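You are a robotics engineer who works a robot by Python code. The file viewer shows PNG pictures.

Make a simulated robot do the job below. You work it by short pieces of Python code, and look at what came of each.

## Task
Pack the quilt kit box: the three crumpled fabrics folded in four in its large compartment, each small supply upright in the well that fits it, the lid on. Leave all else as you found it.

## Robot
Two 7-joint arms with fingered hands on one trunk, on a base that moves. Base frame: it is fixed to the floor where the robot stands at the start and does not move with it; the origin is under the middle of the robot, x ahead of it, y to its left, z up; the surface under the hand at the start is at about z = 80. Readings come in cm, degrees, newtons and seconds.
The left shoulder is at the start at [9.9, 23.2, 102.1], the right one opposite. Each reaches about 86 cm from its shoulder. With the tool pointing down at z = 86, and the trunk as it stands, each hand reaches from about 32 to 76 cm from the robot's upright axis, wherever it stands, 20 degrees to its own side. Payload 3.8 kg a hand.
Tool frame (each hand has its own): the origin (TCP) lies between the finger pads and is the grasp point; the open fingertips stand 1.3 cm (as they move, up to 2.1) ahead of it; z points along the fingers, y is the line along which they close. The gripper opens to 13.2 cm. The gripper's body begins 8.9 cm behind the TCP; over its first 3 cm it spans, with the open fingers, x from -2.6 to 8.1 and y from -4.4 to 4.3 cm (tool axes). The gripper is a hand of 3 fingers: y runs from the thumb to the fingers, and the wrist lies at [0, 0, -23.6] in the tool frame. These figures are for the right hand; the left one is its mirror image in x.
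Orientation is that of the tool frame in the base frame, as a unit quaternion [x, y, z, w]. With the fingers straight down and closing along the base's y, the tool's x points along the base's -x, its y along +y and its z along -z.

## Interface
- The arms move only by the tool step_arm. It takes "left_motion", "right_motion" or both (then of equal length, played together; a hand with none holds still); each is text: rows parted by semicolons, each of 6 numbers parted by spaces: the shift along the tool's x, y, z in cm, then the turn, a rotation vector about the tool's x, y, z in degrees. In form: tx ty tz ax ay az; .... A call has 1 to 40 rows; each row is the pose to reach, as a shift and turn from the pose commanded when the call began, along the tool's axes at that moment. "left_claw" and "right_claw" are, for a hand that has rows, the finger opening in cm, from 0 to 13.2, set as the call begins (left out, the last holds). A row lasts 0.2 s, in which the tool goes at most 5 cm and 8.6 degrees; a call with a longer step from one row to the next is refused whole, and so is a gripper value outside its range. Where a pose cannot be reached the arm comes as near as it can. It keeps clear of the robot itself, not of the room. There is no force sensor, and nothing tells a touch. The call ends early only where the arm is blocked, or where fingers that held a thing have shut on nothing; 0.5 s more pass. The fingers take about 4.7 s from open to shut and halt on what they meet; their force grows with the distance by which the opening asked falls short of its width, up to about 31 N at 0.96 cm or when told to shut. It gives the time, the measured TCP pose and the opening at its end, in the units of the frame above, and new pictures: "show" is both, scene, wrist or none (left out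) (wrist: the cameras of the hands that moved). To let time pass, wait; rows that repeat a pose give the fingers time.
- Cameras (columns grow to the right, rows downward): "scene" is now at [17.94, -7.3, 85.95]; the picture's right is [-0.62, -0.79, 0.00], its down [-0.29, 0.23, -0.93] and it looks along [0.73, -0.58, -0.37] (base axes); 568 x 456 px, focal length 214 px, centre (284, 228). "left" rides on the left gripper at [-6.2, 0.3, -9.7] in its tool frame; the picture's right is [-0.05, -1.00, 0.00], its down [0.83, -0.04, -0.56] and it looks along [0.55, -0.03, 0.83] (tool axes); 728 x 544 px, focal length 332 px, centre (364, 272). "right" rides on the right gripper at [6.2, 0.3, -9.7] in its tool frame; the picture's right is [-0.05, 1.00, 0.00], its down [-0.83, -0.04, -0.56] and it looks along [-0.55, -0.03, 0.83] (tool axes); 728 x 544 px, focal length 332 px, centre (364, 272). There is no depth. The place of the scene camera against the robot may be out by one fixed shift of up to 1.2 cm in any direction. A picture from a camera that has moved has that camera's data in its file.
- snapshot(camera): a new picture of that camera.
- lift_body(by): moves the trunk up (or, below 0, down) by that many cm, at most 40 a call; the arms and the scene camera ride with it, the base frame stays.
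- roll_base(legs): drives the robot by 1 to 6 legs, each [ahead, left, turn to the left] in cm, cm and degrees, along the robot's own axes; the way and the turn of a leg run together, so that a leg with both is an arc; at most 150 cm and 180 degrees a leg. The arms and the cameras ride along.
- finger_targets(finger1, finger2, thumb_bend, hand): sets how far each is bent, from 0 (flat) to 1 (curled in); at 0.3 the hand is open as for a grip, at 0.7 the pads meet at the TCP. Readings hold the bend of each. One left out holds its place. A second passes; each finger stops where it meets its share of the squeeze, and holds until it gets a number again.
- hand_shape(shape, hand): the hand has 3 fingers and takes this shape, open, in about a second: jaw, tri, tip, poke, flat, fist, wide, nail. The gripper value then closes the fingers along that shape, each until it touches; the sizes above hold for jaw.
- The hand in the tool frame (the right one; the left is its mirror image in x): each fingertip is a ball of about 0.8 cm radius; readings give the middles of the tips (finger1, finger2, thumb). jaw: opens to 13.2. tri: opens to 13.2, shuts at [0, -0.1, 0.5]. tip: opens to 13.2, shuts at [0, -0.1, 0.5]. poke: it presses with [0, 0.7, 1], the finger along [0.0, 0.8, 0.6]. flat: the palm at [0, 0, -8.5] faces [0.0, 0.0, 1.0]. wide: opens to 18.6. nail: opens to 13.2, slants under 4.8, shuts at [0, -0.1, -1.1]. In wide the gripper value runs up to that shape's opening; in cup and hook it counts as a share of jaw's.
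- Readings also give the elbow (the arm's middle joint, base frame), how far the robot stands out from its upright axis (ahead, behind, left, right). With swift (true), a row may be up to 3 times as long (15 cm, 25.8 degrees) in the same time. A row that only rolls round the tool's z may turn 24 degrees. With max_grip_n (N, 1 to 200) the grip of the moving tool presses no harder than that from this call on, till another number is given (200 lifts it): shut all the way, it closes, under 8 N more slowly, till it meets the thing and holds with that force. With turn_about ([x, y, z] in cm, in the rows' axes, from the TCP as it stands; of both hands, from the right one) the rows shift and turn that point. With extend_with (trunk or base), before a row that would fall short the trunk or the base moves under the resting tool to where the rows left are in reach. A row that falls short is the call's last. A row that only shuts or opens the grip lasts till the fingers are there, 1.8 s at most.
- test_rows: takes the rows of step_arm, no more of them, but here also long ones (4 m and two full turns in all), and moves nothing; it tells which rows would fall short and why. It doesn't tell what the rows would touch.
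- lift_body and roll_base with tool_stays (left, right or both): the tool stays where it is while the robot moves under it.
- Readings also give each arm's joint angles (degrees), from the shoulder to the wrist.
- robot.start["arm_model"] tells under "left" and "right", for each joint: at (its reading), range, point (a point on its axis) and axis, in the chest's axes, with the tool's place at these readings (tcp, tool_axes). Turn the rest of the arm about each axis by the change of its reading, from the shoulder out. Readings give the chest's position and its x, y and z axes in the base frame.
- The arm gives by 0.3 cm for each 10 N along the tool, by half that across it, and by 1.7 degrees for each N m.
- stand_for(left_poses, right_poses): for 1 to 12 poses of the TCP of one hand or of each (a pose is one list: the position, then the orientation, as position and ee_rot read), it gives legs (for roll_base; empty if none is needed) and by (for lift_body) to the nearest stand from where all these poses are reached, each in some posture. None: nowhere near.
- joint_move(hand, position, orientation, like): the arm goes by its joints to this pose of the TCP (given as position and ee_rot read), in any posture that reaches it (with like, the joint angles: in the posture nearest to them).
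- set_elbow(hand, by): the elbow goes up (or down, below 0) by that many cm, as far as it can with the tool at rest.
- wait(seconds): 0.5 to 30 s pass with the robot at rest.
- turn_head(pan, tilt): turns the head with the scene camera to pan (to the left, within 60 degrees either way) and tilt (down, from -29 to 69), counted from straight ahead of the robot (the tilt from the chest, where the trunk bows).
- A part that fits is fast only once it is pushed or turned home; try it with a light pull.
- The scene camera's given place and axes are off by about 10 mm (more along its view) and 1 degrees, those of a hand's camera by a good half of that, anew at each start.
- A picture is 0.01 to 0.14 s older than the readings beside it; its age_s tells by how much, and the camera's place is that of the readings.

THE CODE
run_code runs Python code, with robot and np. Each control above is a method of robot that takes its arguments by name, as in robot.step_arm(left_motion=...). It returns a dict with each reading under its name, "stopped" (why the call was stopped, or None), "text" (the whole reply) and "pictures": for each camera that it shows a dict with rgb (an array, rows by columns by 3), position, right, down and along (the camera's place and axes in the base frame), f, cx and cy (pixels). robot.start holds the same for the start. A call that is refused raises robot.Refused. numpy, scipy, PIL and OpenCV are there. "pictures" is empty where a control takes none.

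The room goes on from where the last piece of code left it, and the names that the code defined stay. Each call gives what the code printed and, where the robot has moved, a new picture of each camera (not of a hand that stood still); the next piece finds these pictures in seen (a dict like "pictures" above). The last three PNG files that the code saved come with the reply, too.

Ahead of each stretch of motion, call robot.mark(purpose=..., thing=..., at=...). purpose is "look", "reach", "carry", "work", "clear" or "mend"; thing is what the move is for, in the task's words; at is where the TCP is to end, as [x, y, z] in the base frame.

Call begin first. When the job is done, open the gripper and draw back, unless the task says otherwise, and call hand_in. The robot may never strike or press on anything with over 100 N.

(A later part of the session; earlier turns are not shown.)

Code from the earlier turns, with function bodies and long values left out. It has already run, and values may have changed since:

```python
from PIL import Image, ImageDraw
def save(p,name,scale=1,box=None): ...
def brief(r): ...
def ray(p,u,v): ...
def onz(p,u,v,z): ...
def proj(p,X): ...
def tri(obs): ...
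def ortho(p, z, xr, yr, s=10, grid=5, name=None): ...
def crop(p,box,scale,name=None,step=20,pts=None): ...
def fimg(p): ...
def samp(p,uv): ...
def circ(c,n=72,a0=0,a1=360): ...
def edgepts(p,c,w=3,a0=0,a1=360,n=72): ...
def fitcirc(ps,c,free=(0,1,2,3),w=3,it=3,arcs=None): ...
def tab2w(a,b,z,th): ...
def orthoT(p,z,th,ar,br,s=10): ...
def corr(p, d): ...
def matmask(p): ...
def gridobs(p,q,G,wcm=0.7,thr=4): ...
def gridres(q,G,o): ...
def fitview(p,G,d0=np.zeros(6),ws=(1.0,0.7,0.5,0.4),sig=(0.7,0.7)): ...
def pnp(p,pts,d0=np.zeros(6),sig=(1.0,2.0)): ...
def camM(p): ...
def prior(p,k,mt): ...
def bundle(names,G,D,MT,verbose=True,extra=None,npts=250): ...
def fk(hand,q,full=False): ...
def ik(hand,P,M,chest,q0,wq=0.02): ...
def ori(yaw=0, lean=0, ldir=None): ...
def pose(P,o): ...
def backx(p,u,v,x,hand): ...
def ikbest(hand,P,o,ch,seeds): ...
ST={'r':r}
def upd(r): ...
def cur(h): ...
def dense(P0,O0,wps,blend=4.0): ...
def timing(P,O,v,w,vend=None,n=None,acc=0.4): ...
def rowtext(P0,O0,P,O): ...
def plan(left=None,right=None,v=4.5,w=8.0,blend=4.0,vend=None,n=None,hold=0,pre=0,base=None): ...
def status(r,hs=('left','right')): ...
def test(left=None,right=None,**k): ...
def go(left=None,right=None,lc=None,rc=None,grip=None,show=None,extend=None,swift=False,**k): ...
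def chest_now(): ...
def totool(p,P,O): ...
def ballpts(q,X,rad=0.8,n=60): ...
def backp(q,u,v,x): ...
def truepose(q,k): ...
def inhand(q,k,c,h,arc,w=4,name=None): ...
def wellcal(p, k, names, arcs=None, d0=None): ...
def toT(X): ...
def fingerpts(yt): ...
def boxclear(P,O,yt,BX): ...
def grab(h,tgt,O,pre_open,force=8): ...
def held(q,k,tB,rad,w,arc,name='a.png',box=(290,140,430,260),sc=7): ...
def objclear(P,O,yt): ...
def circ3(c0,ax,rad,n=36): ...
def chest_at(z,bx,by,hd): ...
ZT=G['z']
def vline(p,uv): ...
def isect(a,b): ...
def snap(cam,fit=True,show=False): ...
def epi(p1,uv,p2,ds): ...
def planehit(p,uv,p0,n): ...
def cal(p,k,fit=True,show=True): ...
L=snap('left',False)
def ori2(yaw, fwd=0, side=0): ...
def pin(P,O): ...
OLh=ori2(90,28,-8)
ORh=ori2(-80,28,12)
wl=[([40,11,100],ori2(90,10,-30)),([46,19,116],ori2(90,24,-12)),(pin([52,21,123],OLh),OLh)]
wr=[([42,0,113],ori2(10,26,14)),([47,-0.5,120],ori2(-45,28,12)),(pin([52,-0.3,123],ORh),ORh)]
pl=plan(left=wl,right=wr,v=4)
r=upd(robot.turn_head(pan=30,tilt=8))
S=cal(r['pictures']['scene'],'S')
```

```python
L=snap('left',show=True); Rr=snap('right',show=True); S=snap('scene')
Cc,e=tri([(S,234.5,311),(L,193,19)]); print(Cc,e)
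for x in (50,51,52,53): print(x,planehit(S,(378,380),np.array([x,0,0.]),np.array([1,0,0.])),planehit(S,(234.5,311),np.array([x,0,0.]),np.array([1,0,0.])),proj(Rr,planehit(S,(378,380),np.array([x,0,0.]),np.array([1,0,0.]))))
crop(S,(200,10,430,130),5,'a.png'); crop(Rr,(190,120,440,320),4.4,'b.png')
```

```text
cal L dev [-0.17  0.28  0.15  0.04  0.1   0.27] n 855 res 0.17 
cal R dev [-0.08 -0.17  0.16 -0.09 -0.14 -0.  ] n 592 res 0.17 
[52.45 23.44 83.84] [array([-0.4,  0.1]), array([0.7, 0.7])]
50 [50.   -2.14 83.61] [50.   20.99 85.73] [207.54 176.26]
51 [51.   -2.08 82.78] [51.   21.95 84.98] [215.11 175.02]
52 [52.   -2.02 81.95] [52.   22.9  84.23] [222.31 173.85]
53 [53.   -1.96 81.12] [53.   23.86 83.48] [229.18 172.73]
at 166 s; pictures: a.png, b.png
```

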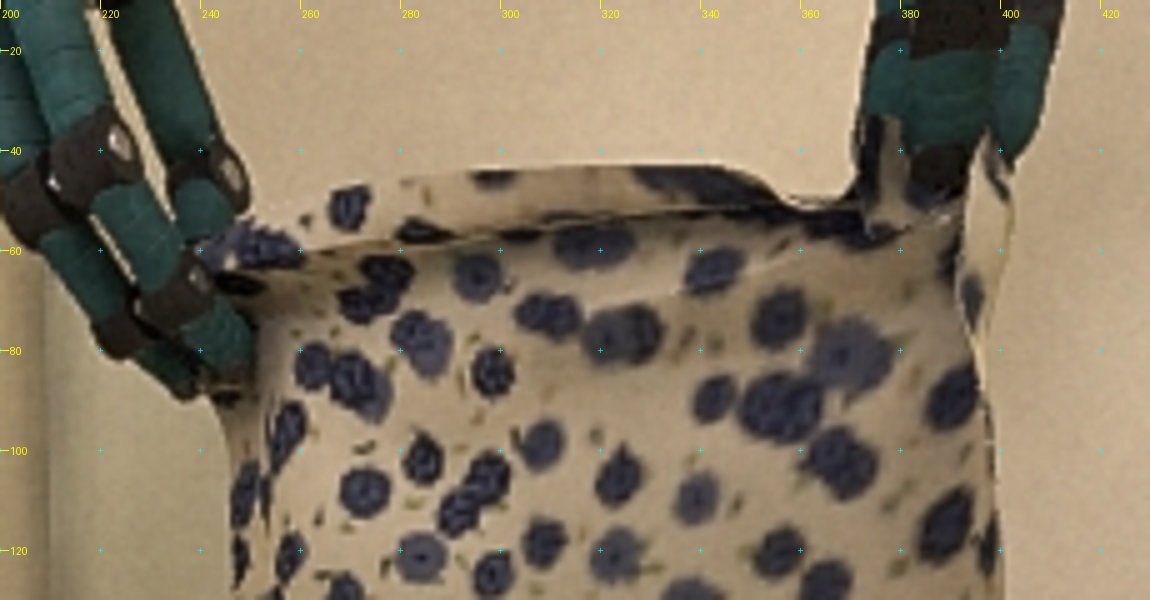

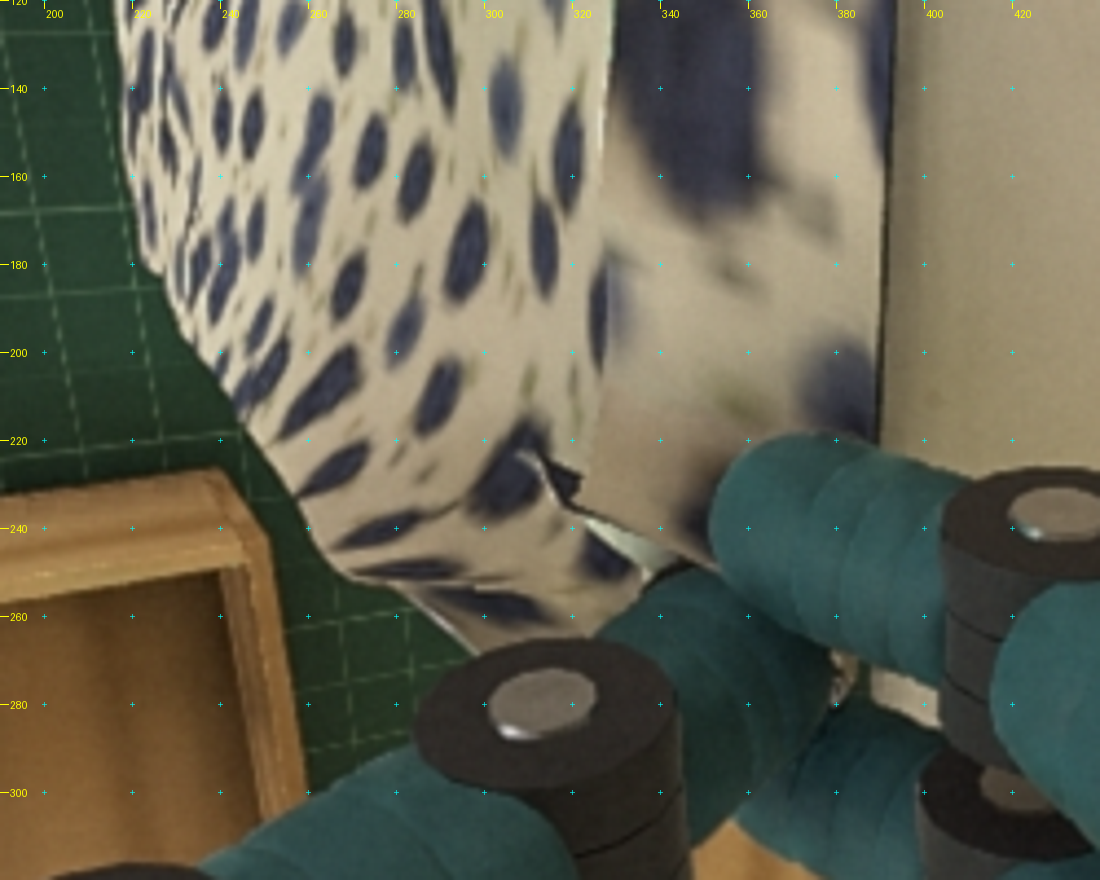

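```python
def twohand(path,yl,yr,dzl=0):
    wl=[];wr=[]
    for x,z,f in path:
        a=ori2(90,f,-5); b=ori2(-86,f,8)
        wl.append((pin([x,yl,z+dzl],a),a)); wr.append((pin([x,yr,z],b),b))
    return wl,wr
for xm,f in [(30,15),(32,15),(34,15),(34,5),(36,15)]:
    wl,wr=twohand([(53,122,28),(xm,122-(53-xm),f),(xm+9,95,5),(51,83,0)],22,-0.5,-1.3)
    print(xm,f); t=test(left=wl,right=wr,v=3,blend=2)
```

```text
30 15
22 rows: left hand would fall short: row 11, 12, 13 (row 11: joint 2, 4 at its end (1 is at the shoulder); short by 1.6 cm and 0.0 degrees; another posture of the arm reaches the last pose; with extend_with the robot looks for a place from which the rows are in reach)
left fingertips at the last pose, as now bent (base frame): [[51.0, 23.3, 81.6], [50.7, 20.9, 81.6], [51.0, 22.1, 81.9]]
right fingertips at the last pose, as now bent (base frame): [[51.4, 0.4, 83.0], [51.5, -2.0, 82.8], [50.8, -0.9, 83.1]]
32 15
21 rows: left hand would fall short: row 11 (row 11: joint 2, 4 at its end (1 is at the shoulder); short by 1.0 cm and 0.0 degrees; another posture of the arm reaches the last pose; with extend_with the robot looks for a place from which the rows are in reach)
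left fingertips at the last pose, as now bent (base frame): [[51.0, 23.3, 81.6], [50.7, 20.9, 81.6], [51.0, 22.1, 81.9]]
right fingertips at the last pose, as now bent (base frame): [[51.4, 0.4, 83.0], [51.5, -2.0, 82.8], [50.8, -0.9, 83.1]]
34 15
20 rows: every row is in reach
left fingertips at the last pose, as now bent (base frame): [[51.0, 23.3, 81.6], [50.7, 20.9, 81.6], [51.0, 22.1, 81.9]]
right fingertips at the last pose, as now bent (base frame): [[51.4, 0.4, 83.0], [51.5, -2.0, 82.8], [50.8, -0.9, 83.1]]
34 5
20 rows: every row is in reach
left fingertips at the last pose, as now bent (base frame): [[51.0, 23.3, 81.6], [50.7, 20.9, 81.6], [51.0, 22.1, 81.9]]
right fingertips at the last pose, as now bent (base frame): [[51.4, 0.4, 83.0], [51.5, -2.0, 82.8], [50.8, -0.9, 83.1]]
36 15
20 rows: every row is in reach
left fingertips at the last pose, as now bent (base frame): [[51.0, 23.3, 81.6], [50.7, 20.9, 81.6], [51.0, 22.1, 81.9]]
right fingertips at the last pose, as now bent (base frame): [[51.4, 0.4, 83.0], [51.5, -2.0, 82.8], [50.8, -0.9, 83.1]]
at 170 s; pictures: scene
```

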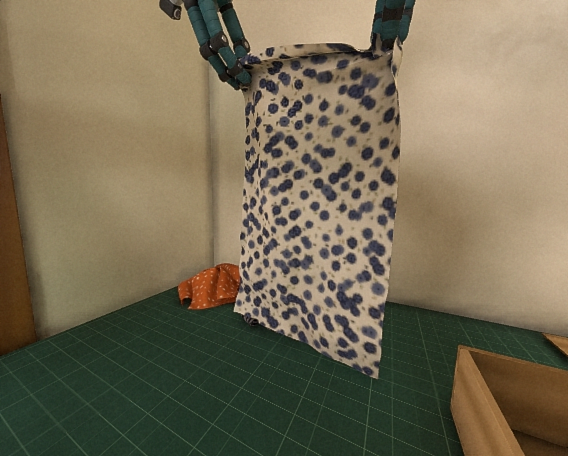

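```python
wl,wr=twohand([(54,122.2,28),(43,111,17),(32.3,100.3,4)],23,1.0,-1.3)
t=test(left=wl,right=wr,v=2.5,blend=1)
if t['text'].startswith('every'):
    robot.mark(purpose='work',thing='the spotted fabric (first fold)',at=[32.3,23,99])
    r=go(left=wl,right=wr,v=2.5,blend=1,show='wrist')
    r=upd(robot.turn_head(pan=32,tilt=32)); S=cal(r['pictures']['scene'],'S'); save(S,'a.png',2)
```

```text
16 rows: every row is in reach
left fingertips at the last pose, as now bent (base frame): [[32.2, 24.2, 99.0], [32.0, 21.8, 98.8], [32.1, 23.1, 99.1]]
right fingertips at the last pose, as now bent (base frame): [[32.7, 1.8, 100.3], [32.8, -0.6, 100.0], [32.1, 0.6, 100.3]]
t 175.5 stopped: None base [2.34, -10.42, 0.3] chest [4.0, -10.57, 114.5]
  left [32.3, 22.77, 99.37] [0.706, -0.705, 0.057, 0.003] open 0.0 q [81.5, 119.8, -57.5, 141.0, -68.0, 72.9, 43.6] elb [7.32, 43.11, 127.31]
  right [32.36, 0.89, 100.81] [0.68, 0.729, 0.08, -0.02] open 0.0 q [111.0, 22.0, -62.0, 112.9, 91.1, -93.7, 110.9] elb [40.6, -30.12, 118.92]
    left rows 16 err [ 0.03 -0.27 -0.08] deg 0.41
    right rows 16 err [ 0.09 -0.05  0.07] deg 0.64
cal S dev [ 0.03 -0.01 -0.01 -0.04 -0.07  0.05] n 668 res 0.15
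at 177 s; pictures: scene, right, left, a.png
```

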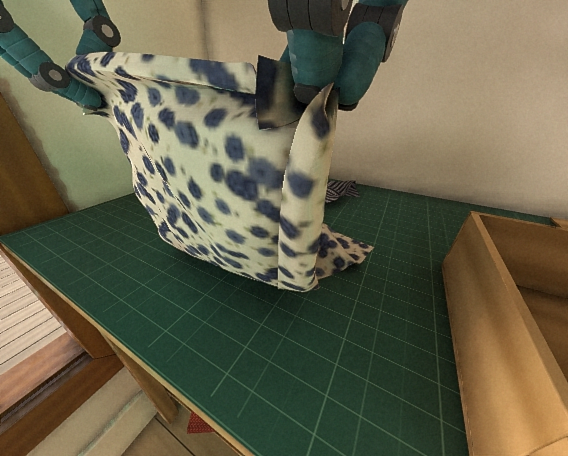

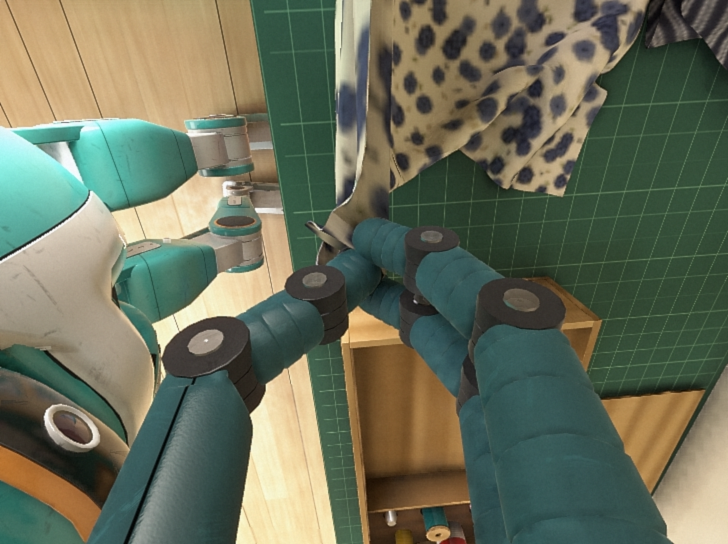

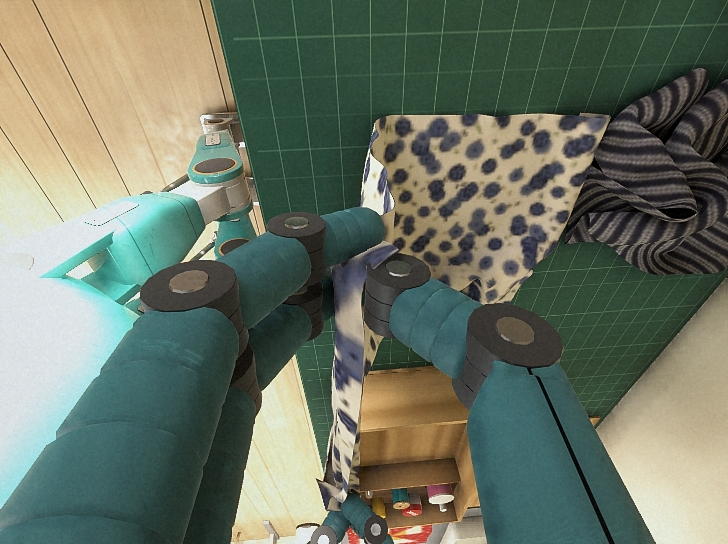

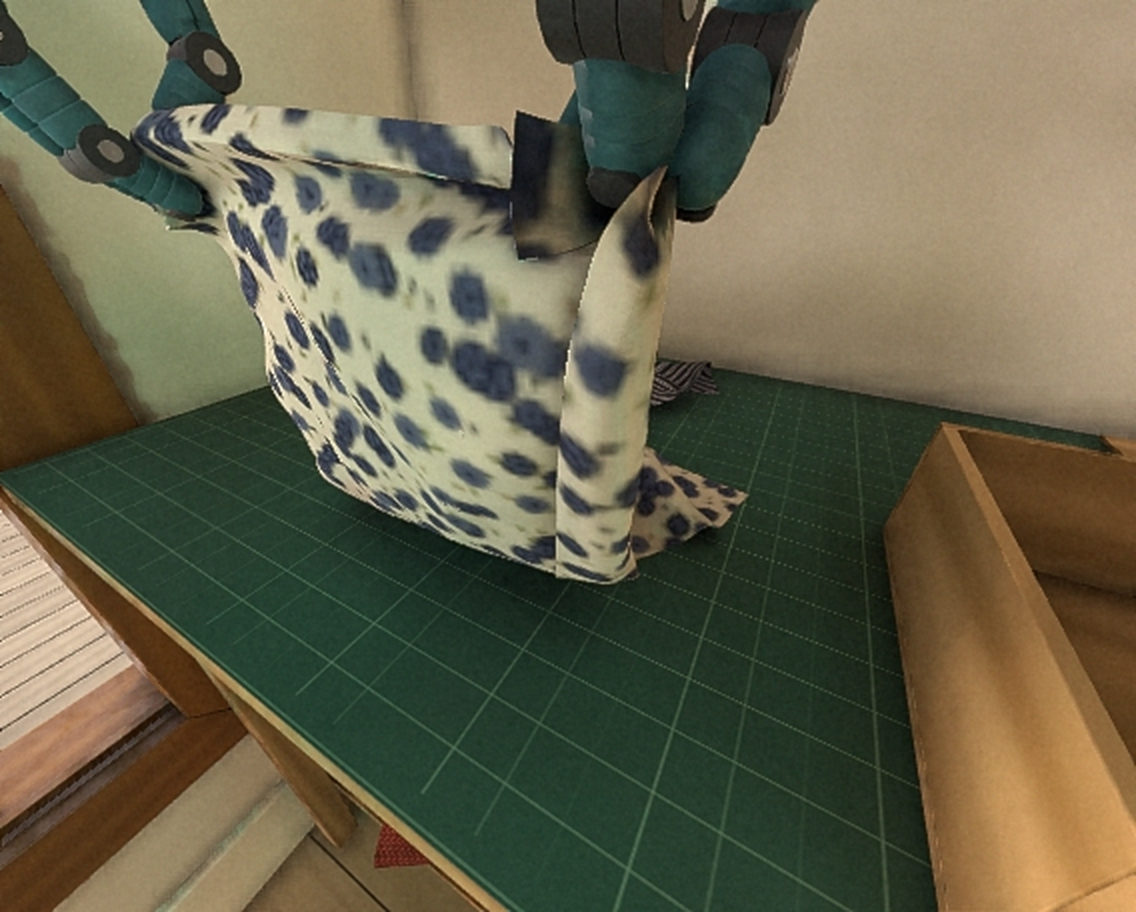

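```python
L=snap('left',show=True); Rr=snap('right',show=True)
a=ortho(L,ZT+0.4,(24,60),(-8,30),15); b=ortho(Rr,ZT+0.4,(24,60),(-8,30),15)
im=Image.new('RGB',(a.width*2,a.height)); im.paste(a,(0,0)); im.paste(b,(a.width,0)); im.save('a.png')
crop(Rr,(290,0,660,280),3,'b.png')
```

```text
cal L dev [-0.11  0.23  0.2   0.13  0.23  0.21] n 831 res 0.24 
cal R dev [-0.45 -0.34 -0.06  0.   -0.05 -0.06] n 875 res 0.17
at 181 s; pictures: a.png, b.png
```

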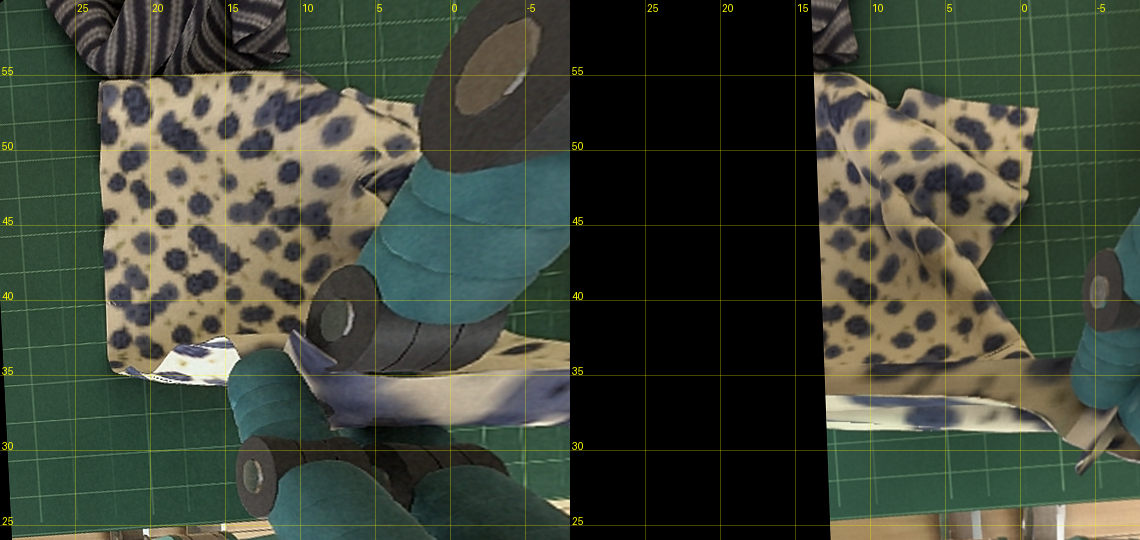

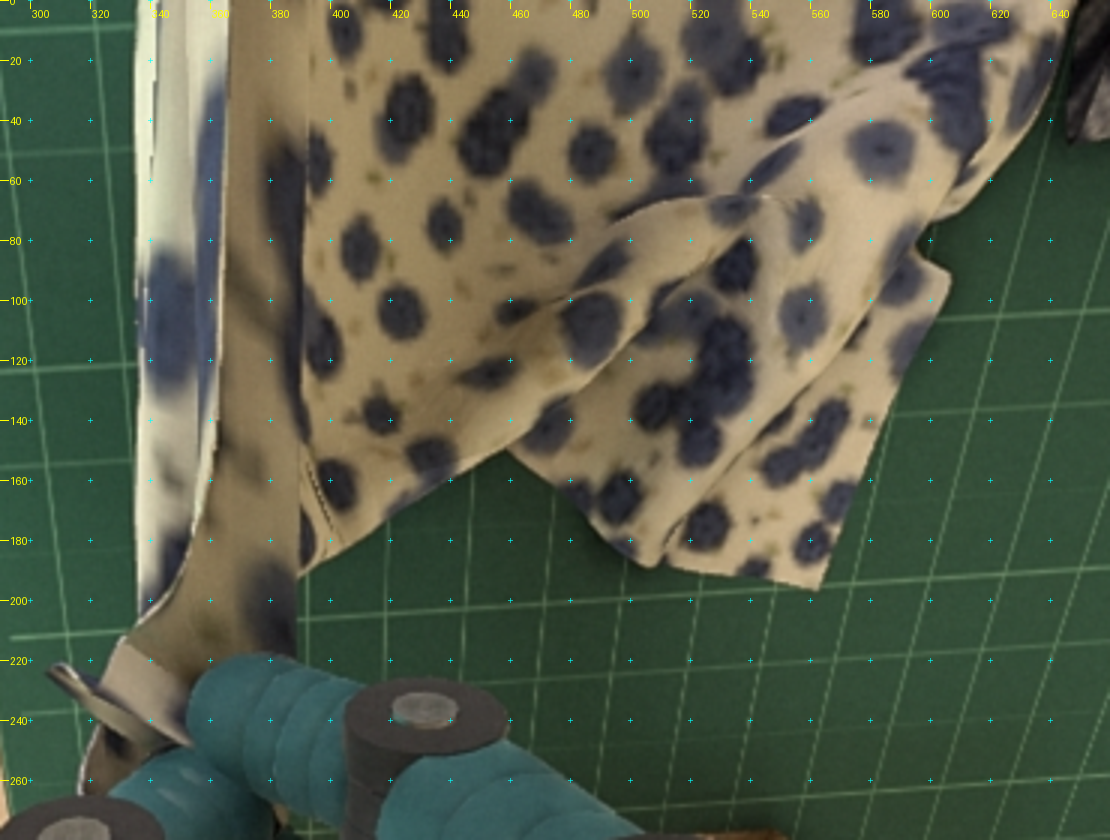

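```python
wl,wr=twohand([(43,112,17),(53.5,123,28)],22.5,0.5,-1.6)
robot.mark(purpose='mend',thing='the spotted fabric (lower edge tucked under)',at=[53.5,22.5,121.4])
r=go(left=wl,right=wr,v=3.5,blend=1,vend=0.15)
S=snap('scene'); L=snap('left',show=True); Rr=snap('right',show=True); save(S,'a.png',2)
```

```text
t 184.2 stopped: None base [2.35, -10.42, 0.3] chest [4.0, -10.57, 114.5]
  left [53.28, 22.6, 121.74] [-0.684, 0.687, -0.201, 0.139] open 0.0 q [104.0, 88.2, -43.3, 99.0, -82.3, 98.9, 39.4] elb [23.31, 40.11, 125.29]
  right [53.28, 0.71, 123.21] [0.658, 0.711, 0.21, 0.128] open 0.0 q [131.8, 25.0, -57.3, 71.5, 83.1, -101.0, 71.6] elb [37.0, -28.81, 131.1]
    left rows 13 err [-0.01  0.06 -0.06] deg 0.3
    right rows 13 err [-0.01  0.27 -0.18] deg 0.77
cal L dev [-0.2   0.31  0.14 -0.02  0.09  0.26] n 864 res 0.17 
cal R dev [-0.09 -0.18  0.16 -0.07 -0.16 -0.02] n 612 res 0.17
at 185 s; pictures: scene, right, left, a.png
```

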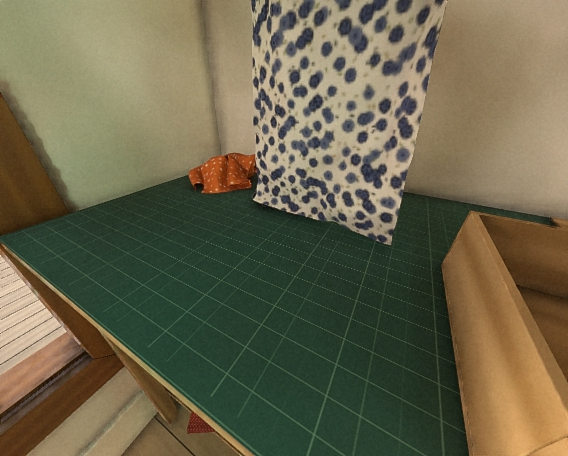

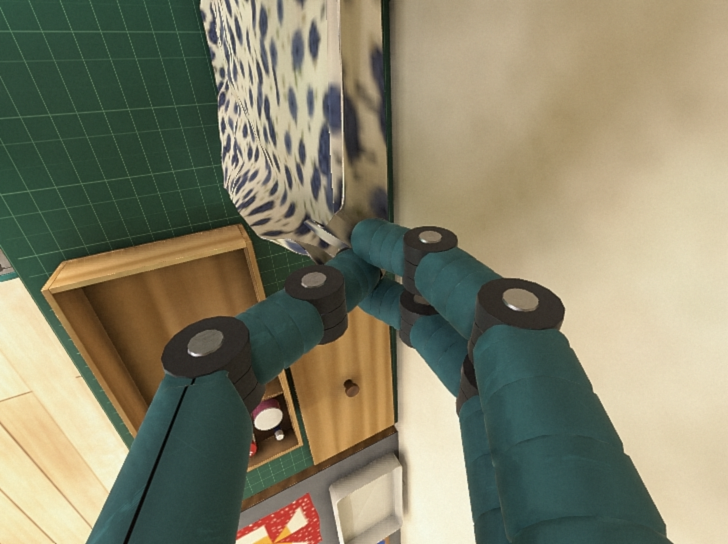

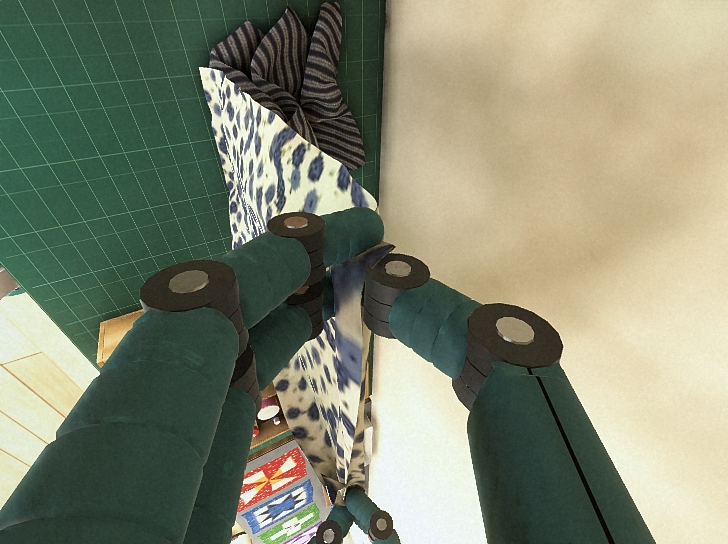

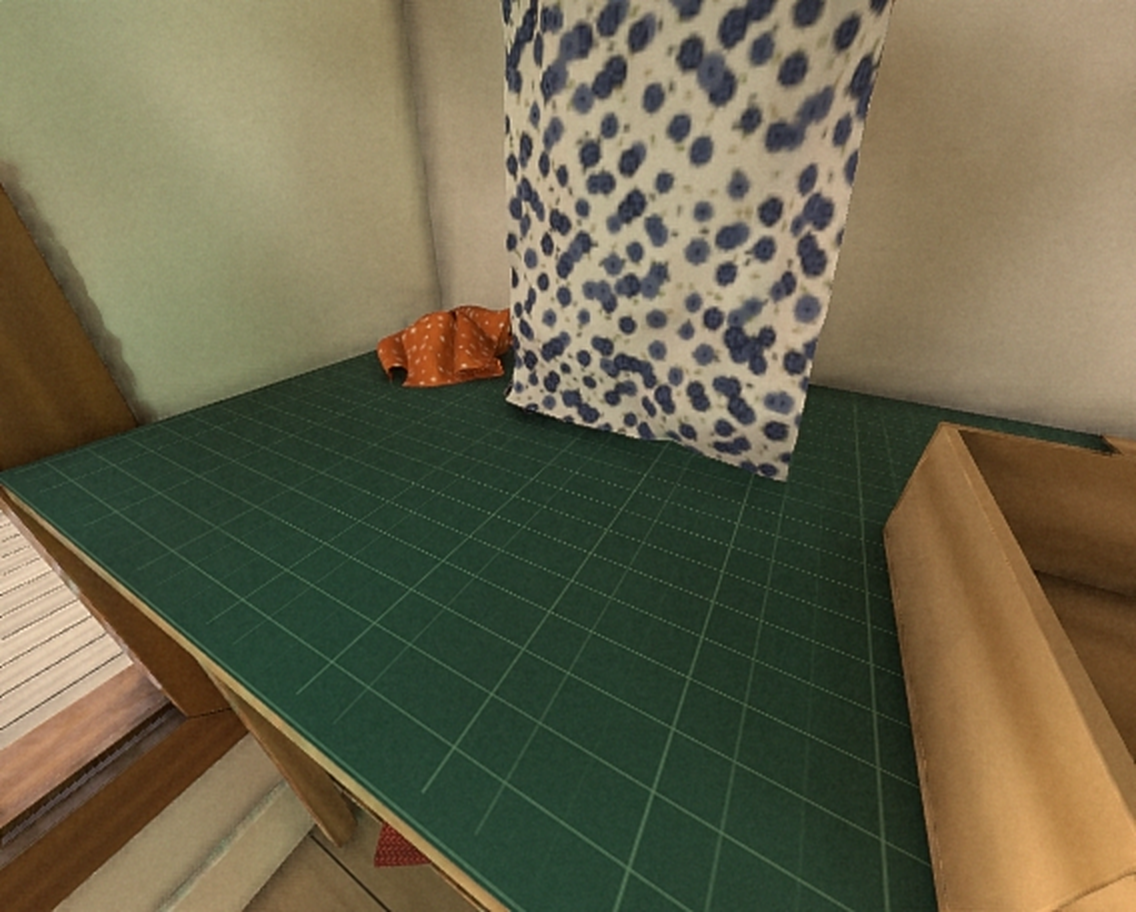

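```python
print(tri([(S,252.5,200),(L,198.5,67.5)]))
crop(Rr,(180,140,300,260),8,'a.png'); crop(S,(240,180,420,260),6,'b.png')
X,uv=epi(S,(392,244),Rr,np.arange(30,40,1.0)); print(np.c_[X,uv])
```

```text
(array([53.24, 22.55, 82.07]), [array([ 0.1, -0. ]), array([-0.2, -0.2])])
[[ 49.29  -3.41  84.19 199.71 188.32]
 [ 50.15  -3.41  83.67 206.58 186.87]
 [ 51.    -3.4   83.15 213.22 185.47]
 [ 51.86  -3.4   82.63 219.63 184.11]
 [ 52.71  -3.39  82.11 225.84 182.8 ]
 [ 53.57  -3.39  81.59 231.84 181.54]
 [ 54.42  -3.38  81.08 237.65 180.31]
 [ 55.28  -3.37  80.56 243.28 179.12]
 [ 56.14  -3.37  80.04 248.74 177.97]
 [ 56.99  -3.36  79.52 254.03 176.85]]
at 185 s; pictures: a.png, b.png
```

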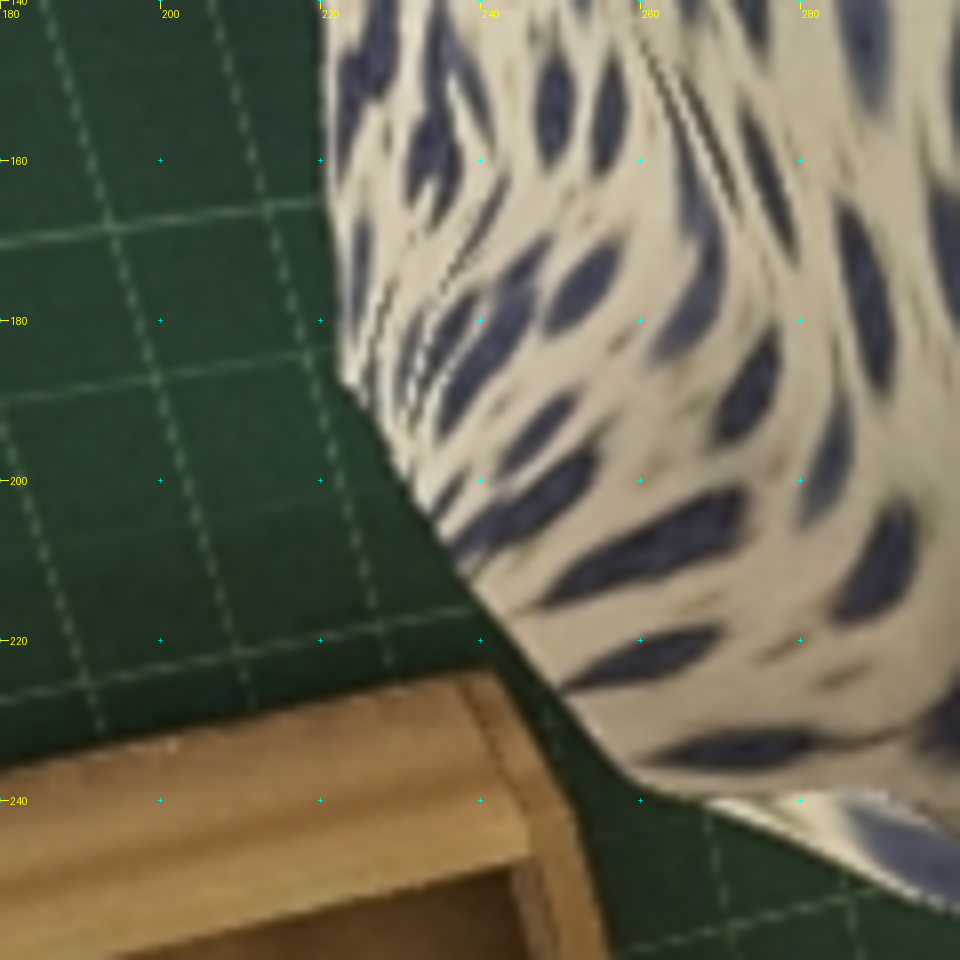

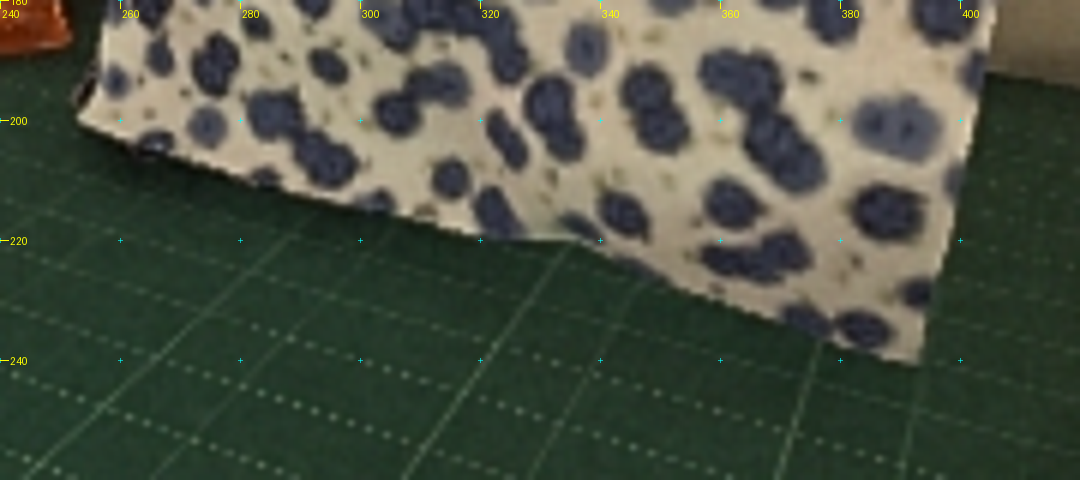

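```python
path=[(53.3,122.0,28),(50.5,121.1,27),(47.5,120.0,25),(42.5,116.8,20),(37.8,112,13),(34,106.2,3),(31,100.6,-7)]
wl,wr=twohand(path,22.5,0.5,-1.6)
for i,(a,b) in enumerate(zip(wl,wr)):
    dy=1.0*i/6; wl[i]=(a[0]+[0,dy,0],a[1]); wr[i]=(b[0]+[0,dy,0],b[1])
t=test(left=wl,right=wr,v=1.6,blend=2)
if t['text'].startswith('every'):
    robot.mark(purpose='work',thing='the spotted fabric (first fold)',at=[31,23.5,99])
    r=go(left=wl,right=wr,v=1.6,blend=2)
    S=snap('scene'); L=snap('left',show=True); Rr=snap('right',show=True)
    def two(L,Rr,xr,yr,s=15,z=None,name='a.png'):
        z=z or ZT+0.4; a=ortho(L,z,xr,yr,s); b=ortho(Rr,z,xr,yr,s)
        im=Image.new('RGB',(a.width*2,a.height)); im.paste(a,(0,0)); im.paste(b,(a.width,0)); im.save(name)
    two(L,Rr,(24,60),(-8,30))
```

```text
23 rows: every row is in reach
left fingertips at the last pose, as now bent (base frame): [[30.9, 24.8, 98.9], [30.7, 22.4, 98.9], [30.8, 23.7, 99.2]]
right fingertips at the last pose, as now bent (base frame): [[31.5, 2.4, 100.5], [31.6, 0.0, 100.2], [30.9, 1.1, 100.6]]
t 193.9 stopped: None base [2.35, -10.42, 0.3] chest [4.02, -10.57, 114.48]
  left [31.07, 23.43, 99.37] [0.705, -0.705, -0.01, 0.072] open 0.0 q [77.1, 114.4, -53.3, 134.5, -62.0, 83.0, 41.6] elb [10.19, 43.5, 126.21]
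  right [31.31, 1.49, 100.99] [0.68, 0.728, 0.015, -0.09] open 0.0 q [110.4, 22.6, -62.1, 107.1, 100.5, -90.1, 105.6] elb [40.71, -30.5, 118.6]
    left rows 23 err [ 0.02 -0.11 -0.07] deg 0.35
    right rows 23 err [ 0.26  0.05 -0.05] deg 0.7
cal L dev [-0.15  0.22  0.19  0.04  0.28  0.15] n 861 res 0.2 
cal R dev [-0.5  -0.37 -0.04 -0.04 -0.03 -0.1 ] n 407 res 0.21
at 194 s; pictures: scene, right, left, a.png
```

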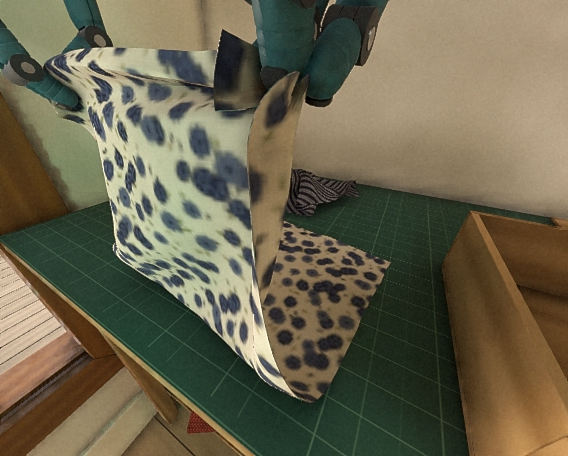

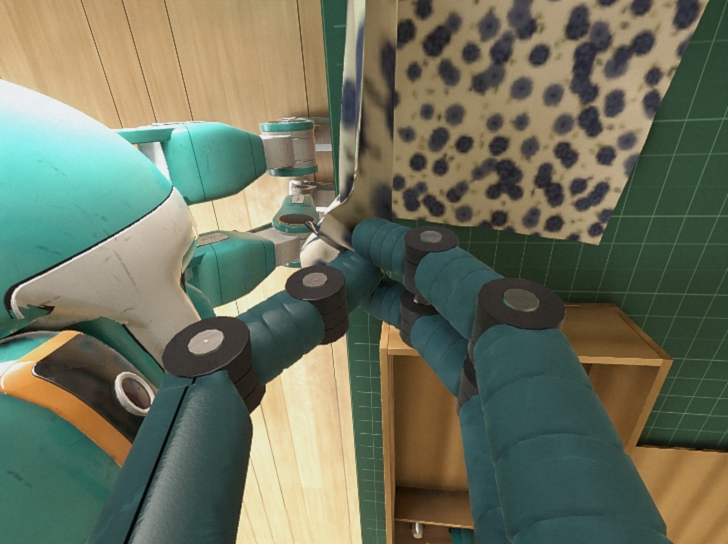

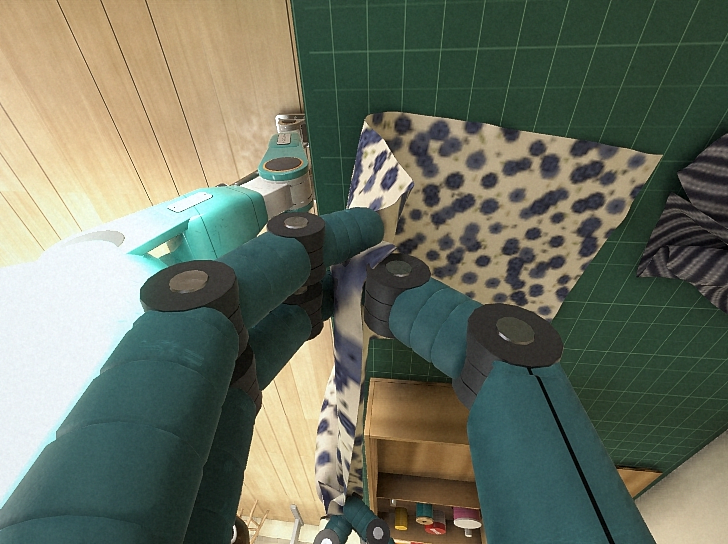

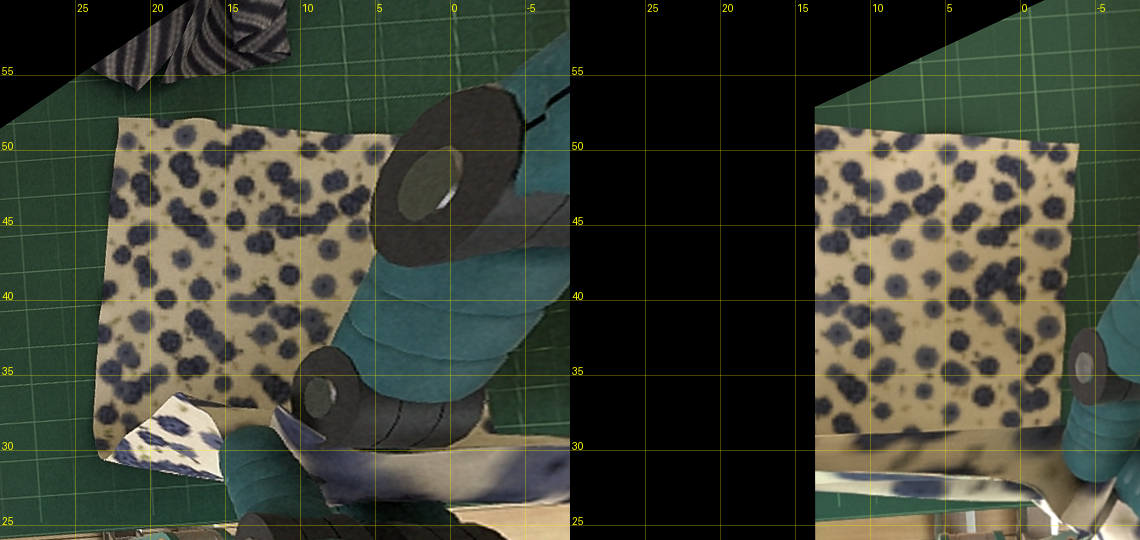

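```python
def foldpath(P0,P1,z1,lead=4.5):
    # from hanging over the crease (P0) to lying on the far edge (P1 xy, height z1)
    P0=np.array(P0,float); P1=np.array([P1[0],P1[1],z1]); out=[]
    for u,v_ in [(0.24,0.07),(0.51,0.32),(0.76,0.61),(0.935,0.86),(1,1)]:
        p_=P0+(P1-P0)*u; p_[2]=P0[2]+(P1[2]-P0[2])*v_; out.append(p_)
    return out
pl_=foldpath([31,23.5,99],[50.1,20.3],82.2); pr_=foldpath([31.2,1.5,100.6],[48.9,-2.0],82.1)
fs=[-5,-4,-6,-10,-12]
wl=[(pin(p_,ori2(87,f,-3)),ori2(87,f,-3)) for p_,f in zip(pl_,fs)]; wr=[(pin(p_,ori2(-92,f,8)),ori2(-92,f,8)) for p_,f in zip(pr_,fs)]
t=test(left=wl,right=wr,v=2,blend=2)
if t['text'].startswith('every'):
    robot.mark(purpose='work',thing='the spotted fabric (first fold)',at=[50.1,20.3,82.6])
    r=go(left=wl,right=wr,v=2,blend=2)
    S=snap('scene'); L=snap('left'); Rr=snap('right'); crop(S,(80,130,460,420),3,'a.png',step=0)
```

```text
15 rows: every row is in reach
left fingertips at the last pose, as now bent (base frame): [[50.0, 21.8, 82.2], [49.6, 19.4, 82.1], [50.0, 20.6, 82.4]]
right fingertips at the last pose, as now bent (base frame): [[49.1, -1.3, 81.8], [49.0, -3.7, 81.6], [48.5, -2.5, 82.1]]
t 201.8 stopped: None base [2.35, -10.42, 0.3] chest [4.02, -10.57, 114.49]
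  left [50.08, 20.15, 82.53] [-0.683, 0.722, 0.052, -0.097] open 0.0 q [77.1, 68.2, -66.2, 88.6, -85.1, 87.3, 33.0] elb [30.09, 36.8, 111.28]
  right [48.79, -2.04, 82.57] [0.713, 0.689, -0.025, -0.123] open 0.0 q [94.1, 20.0, -72.6, 69.3, 92.7, -82.5, 69.0] elb [40.21, -31.9, 108.42]
    left rows 15 err [-0.11 -0.17 -0.11] deg 0.43
    right rows 15 err [-0.2   0.02  0.03] deg 0.21
at 202 s; pictures: scene, right, left, a.png
```

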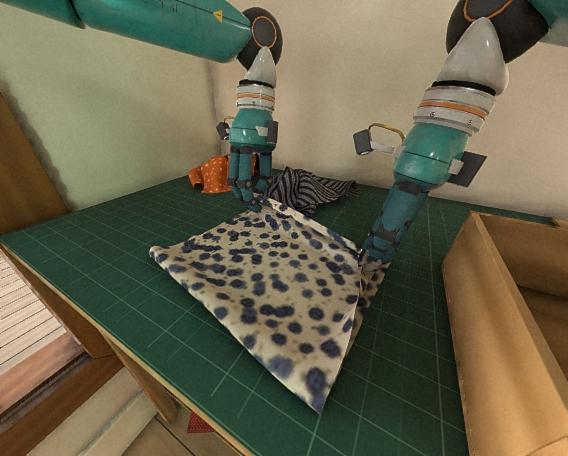

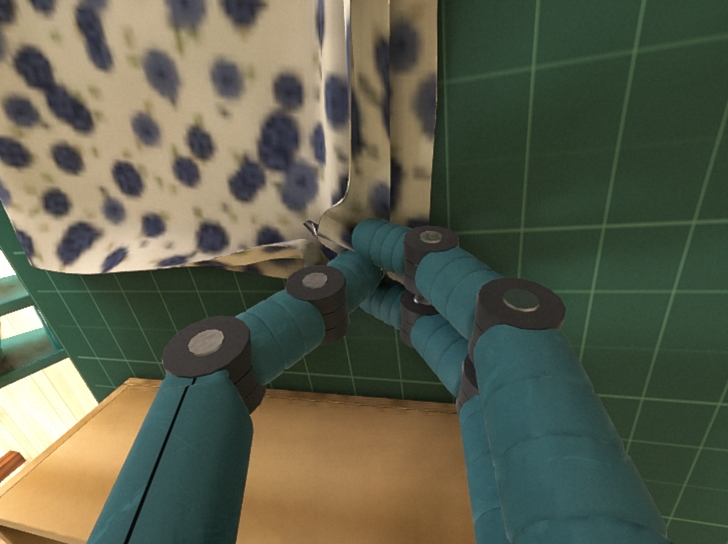

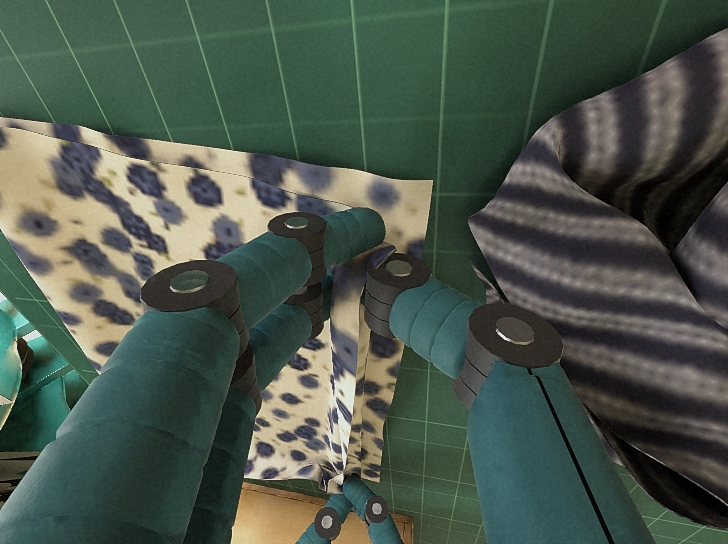

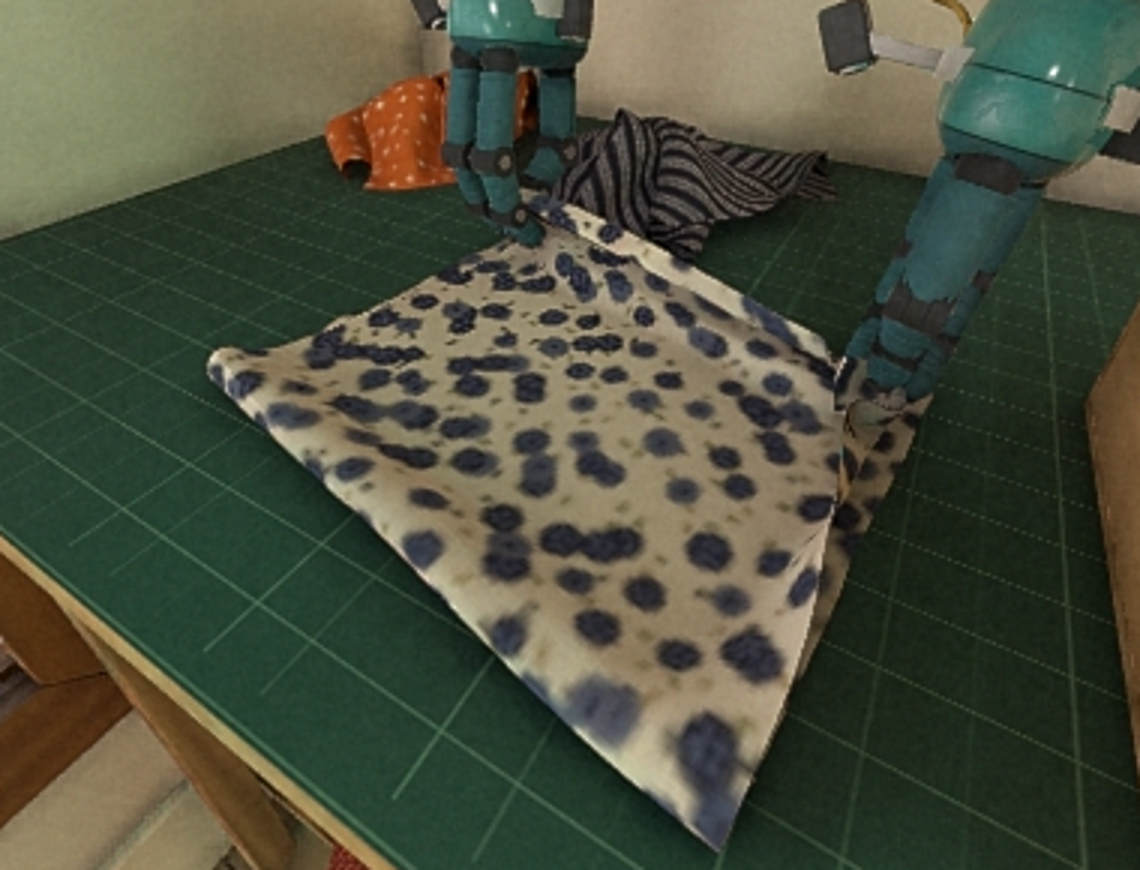

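```python
PL,OL=cur('left'); PR,OR=cur('right')
robot.mark(purpose='clear',thing='the spotted fabric (let go of the first fold)',at=[53,20,90])
r=go(left=[(PL+[3.2,0.3,0.4],OL)],right=[(PR+[3.4,-0.5,0.4],OR)],lc=2.6,rc=2.6,v=0.7,pre=2)
PL,OL=cur('left'); PR,OR=cur('right')
r=go(left=[(PL+[-0.5,0,9],ori2(87,0,-3))],right=[(PR+[-1.5,0,10],ori2(-92,0,5))],v=4)
S=snap('scene'); L=snap('left'); Rr=snap('right'); two(L,Rr,(24,60),(-8,30),z=ZT+0.7,name='b.png'); crop(S,(80,130,460,420),3,'a.png',step=0)
```

```text
t 205.3 stopped: None base [2.35, -10.42, 0.3] chest [4.02, -10.57, 114.49]
  left [53.32, 20.92, 82.94] [-0.684, 0.721, 0.053, -0.095] open 2.65 q [79.6, 64.2, -66.4, 78.9, -85.4, 89.5, 27.9] elb [31.8, 35.1, 111.0]
  right [52.19, -3.07, 82.79] [0.713, 0.69, -0.032, -0.121] open 2.69 q [95.4, 17.8, -71.6, 58.9, 93.5, -84.8, 61.2] elb [40.1, -30.51, 108.79]
    left rows 9 err [0.04 0.47 0.01] deg 0.3
    right rows 9 err [ 0.   -0.53 -0.18] deg 0.84
t 206.8 stopped: None base [2.35, -10.42, 0.3] chest [4.04, -10.58, 114.46]
  left [52.77, 20.91, 91.96] [-0.689, 0.724, -0.016, -0.018] open 2.65 q [83.8, 76.7, -62.4, 97.1, -85.3, 86.8, 36.6] elb [28.09, 38.8, 116.29]
  right [50.7, -3.11, 92.76] [0.718, 0.695, 0.028, -0.031] open 2.69 q [104.7, 26.1, -71.3, 80.6, 90.4, -87.2, 78.6] elb [41.0, -33.4, 115.4]
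    left rows 5 err [-0.05 -0.01  0.02] deg 0.38
    right rows 5 err [ 0.01 -0.04 -0.03] deg 0.3
at 207 s; pictures: scene, right, left, b.png, a.png
```

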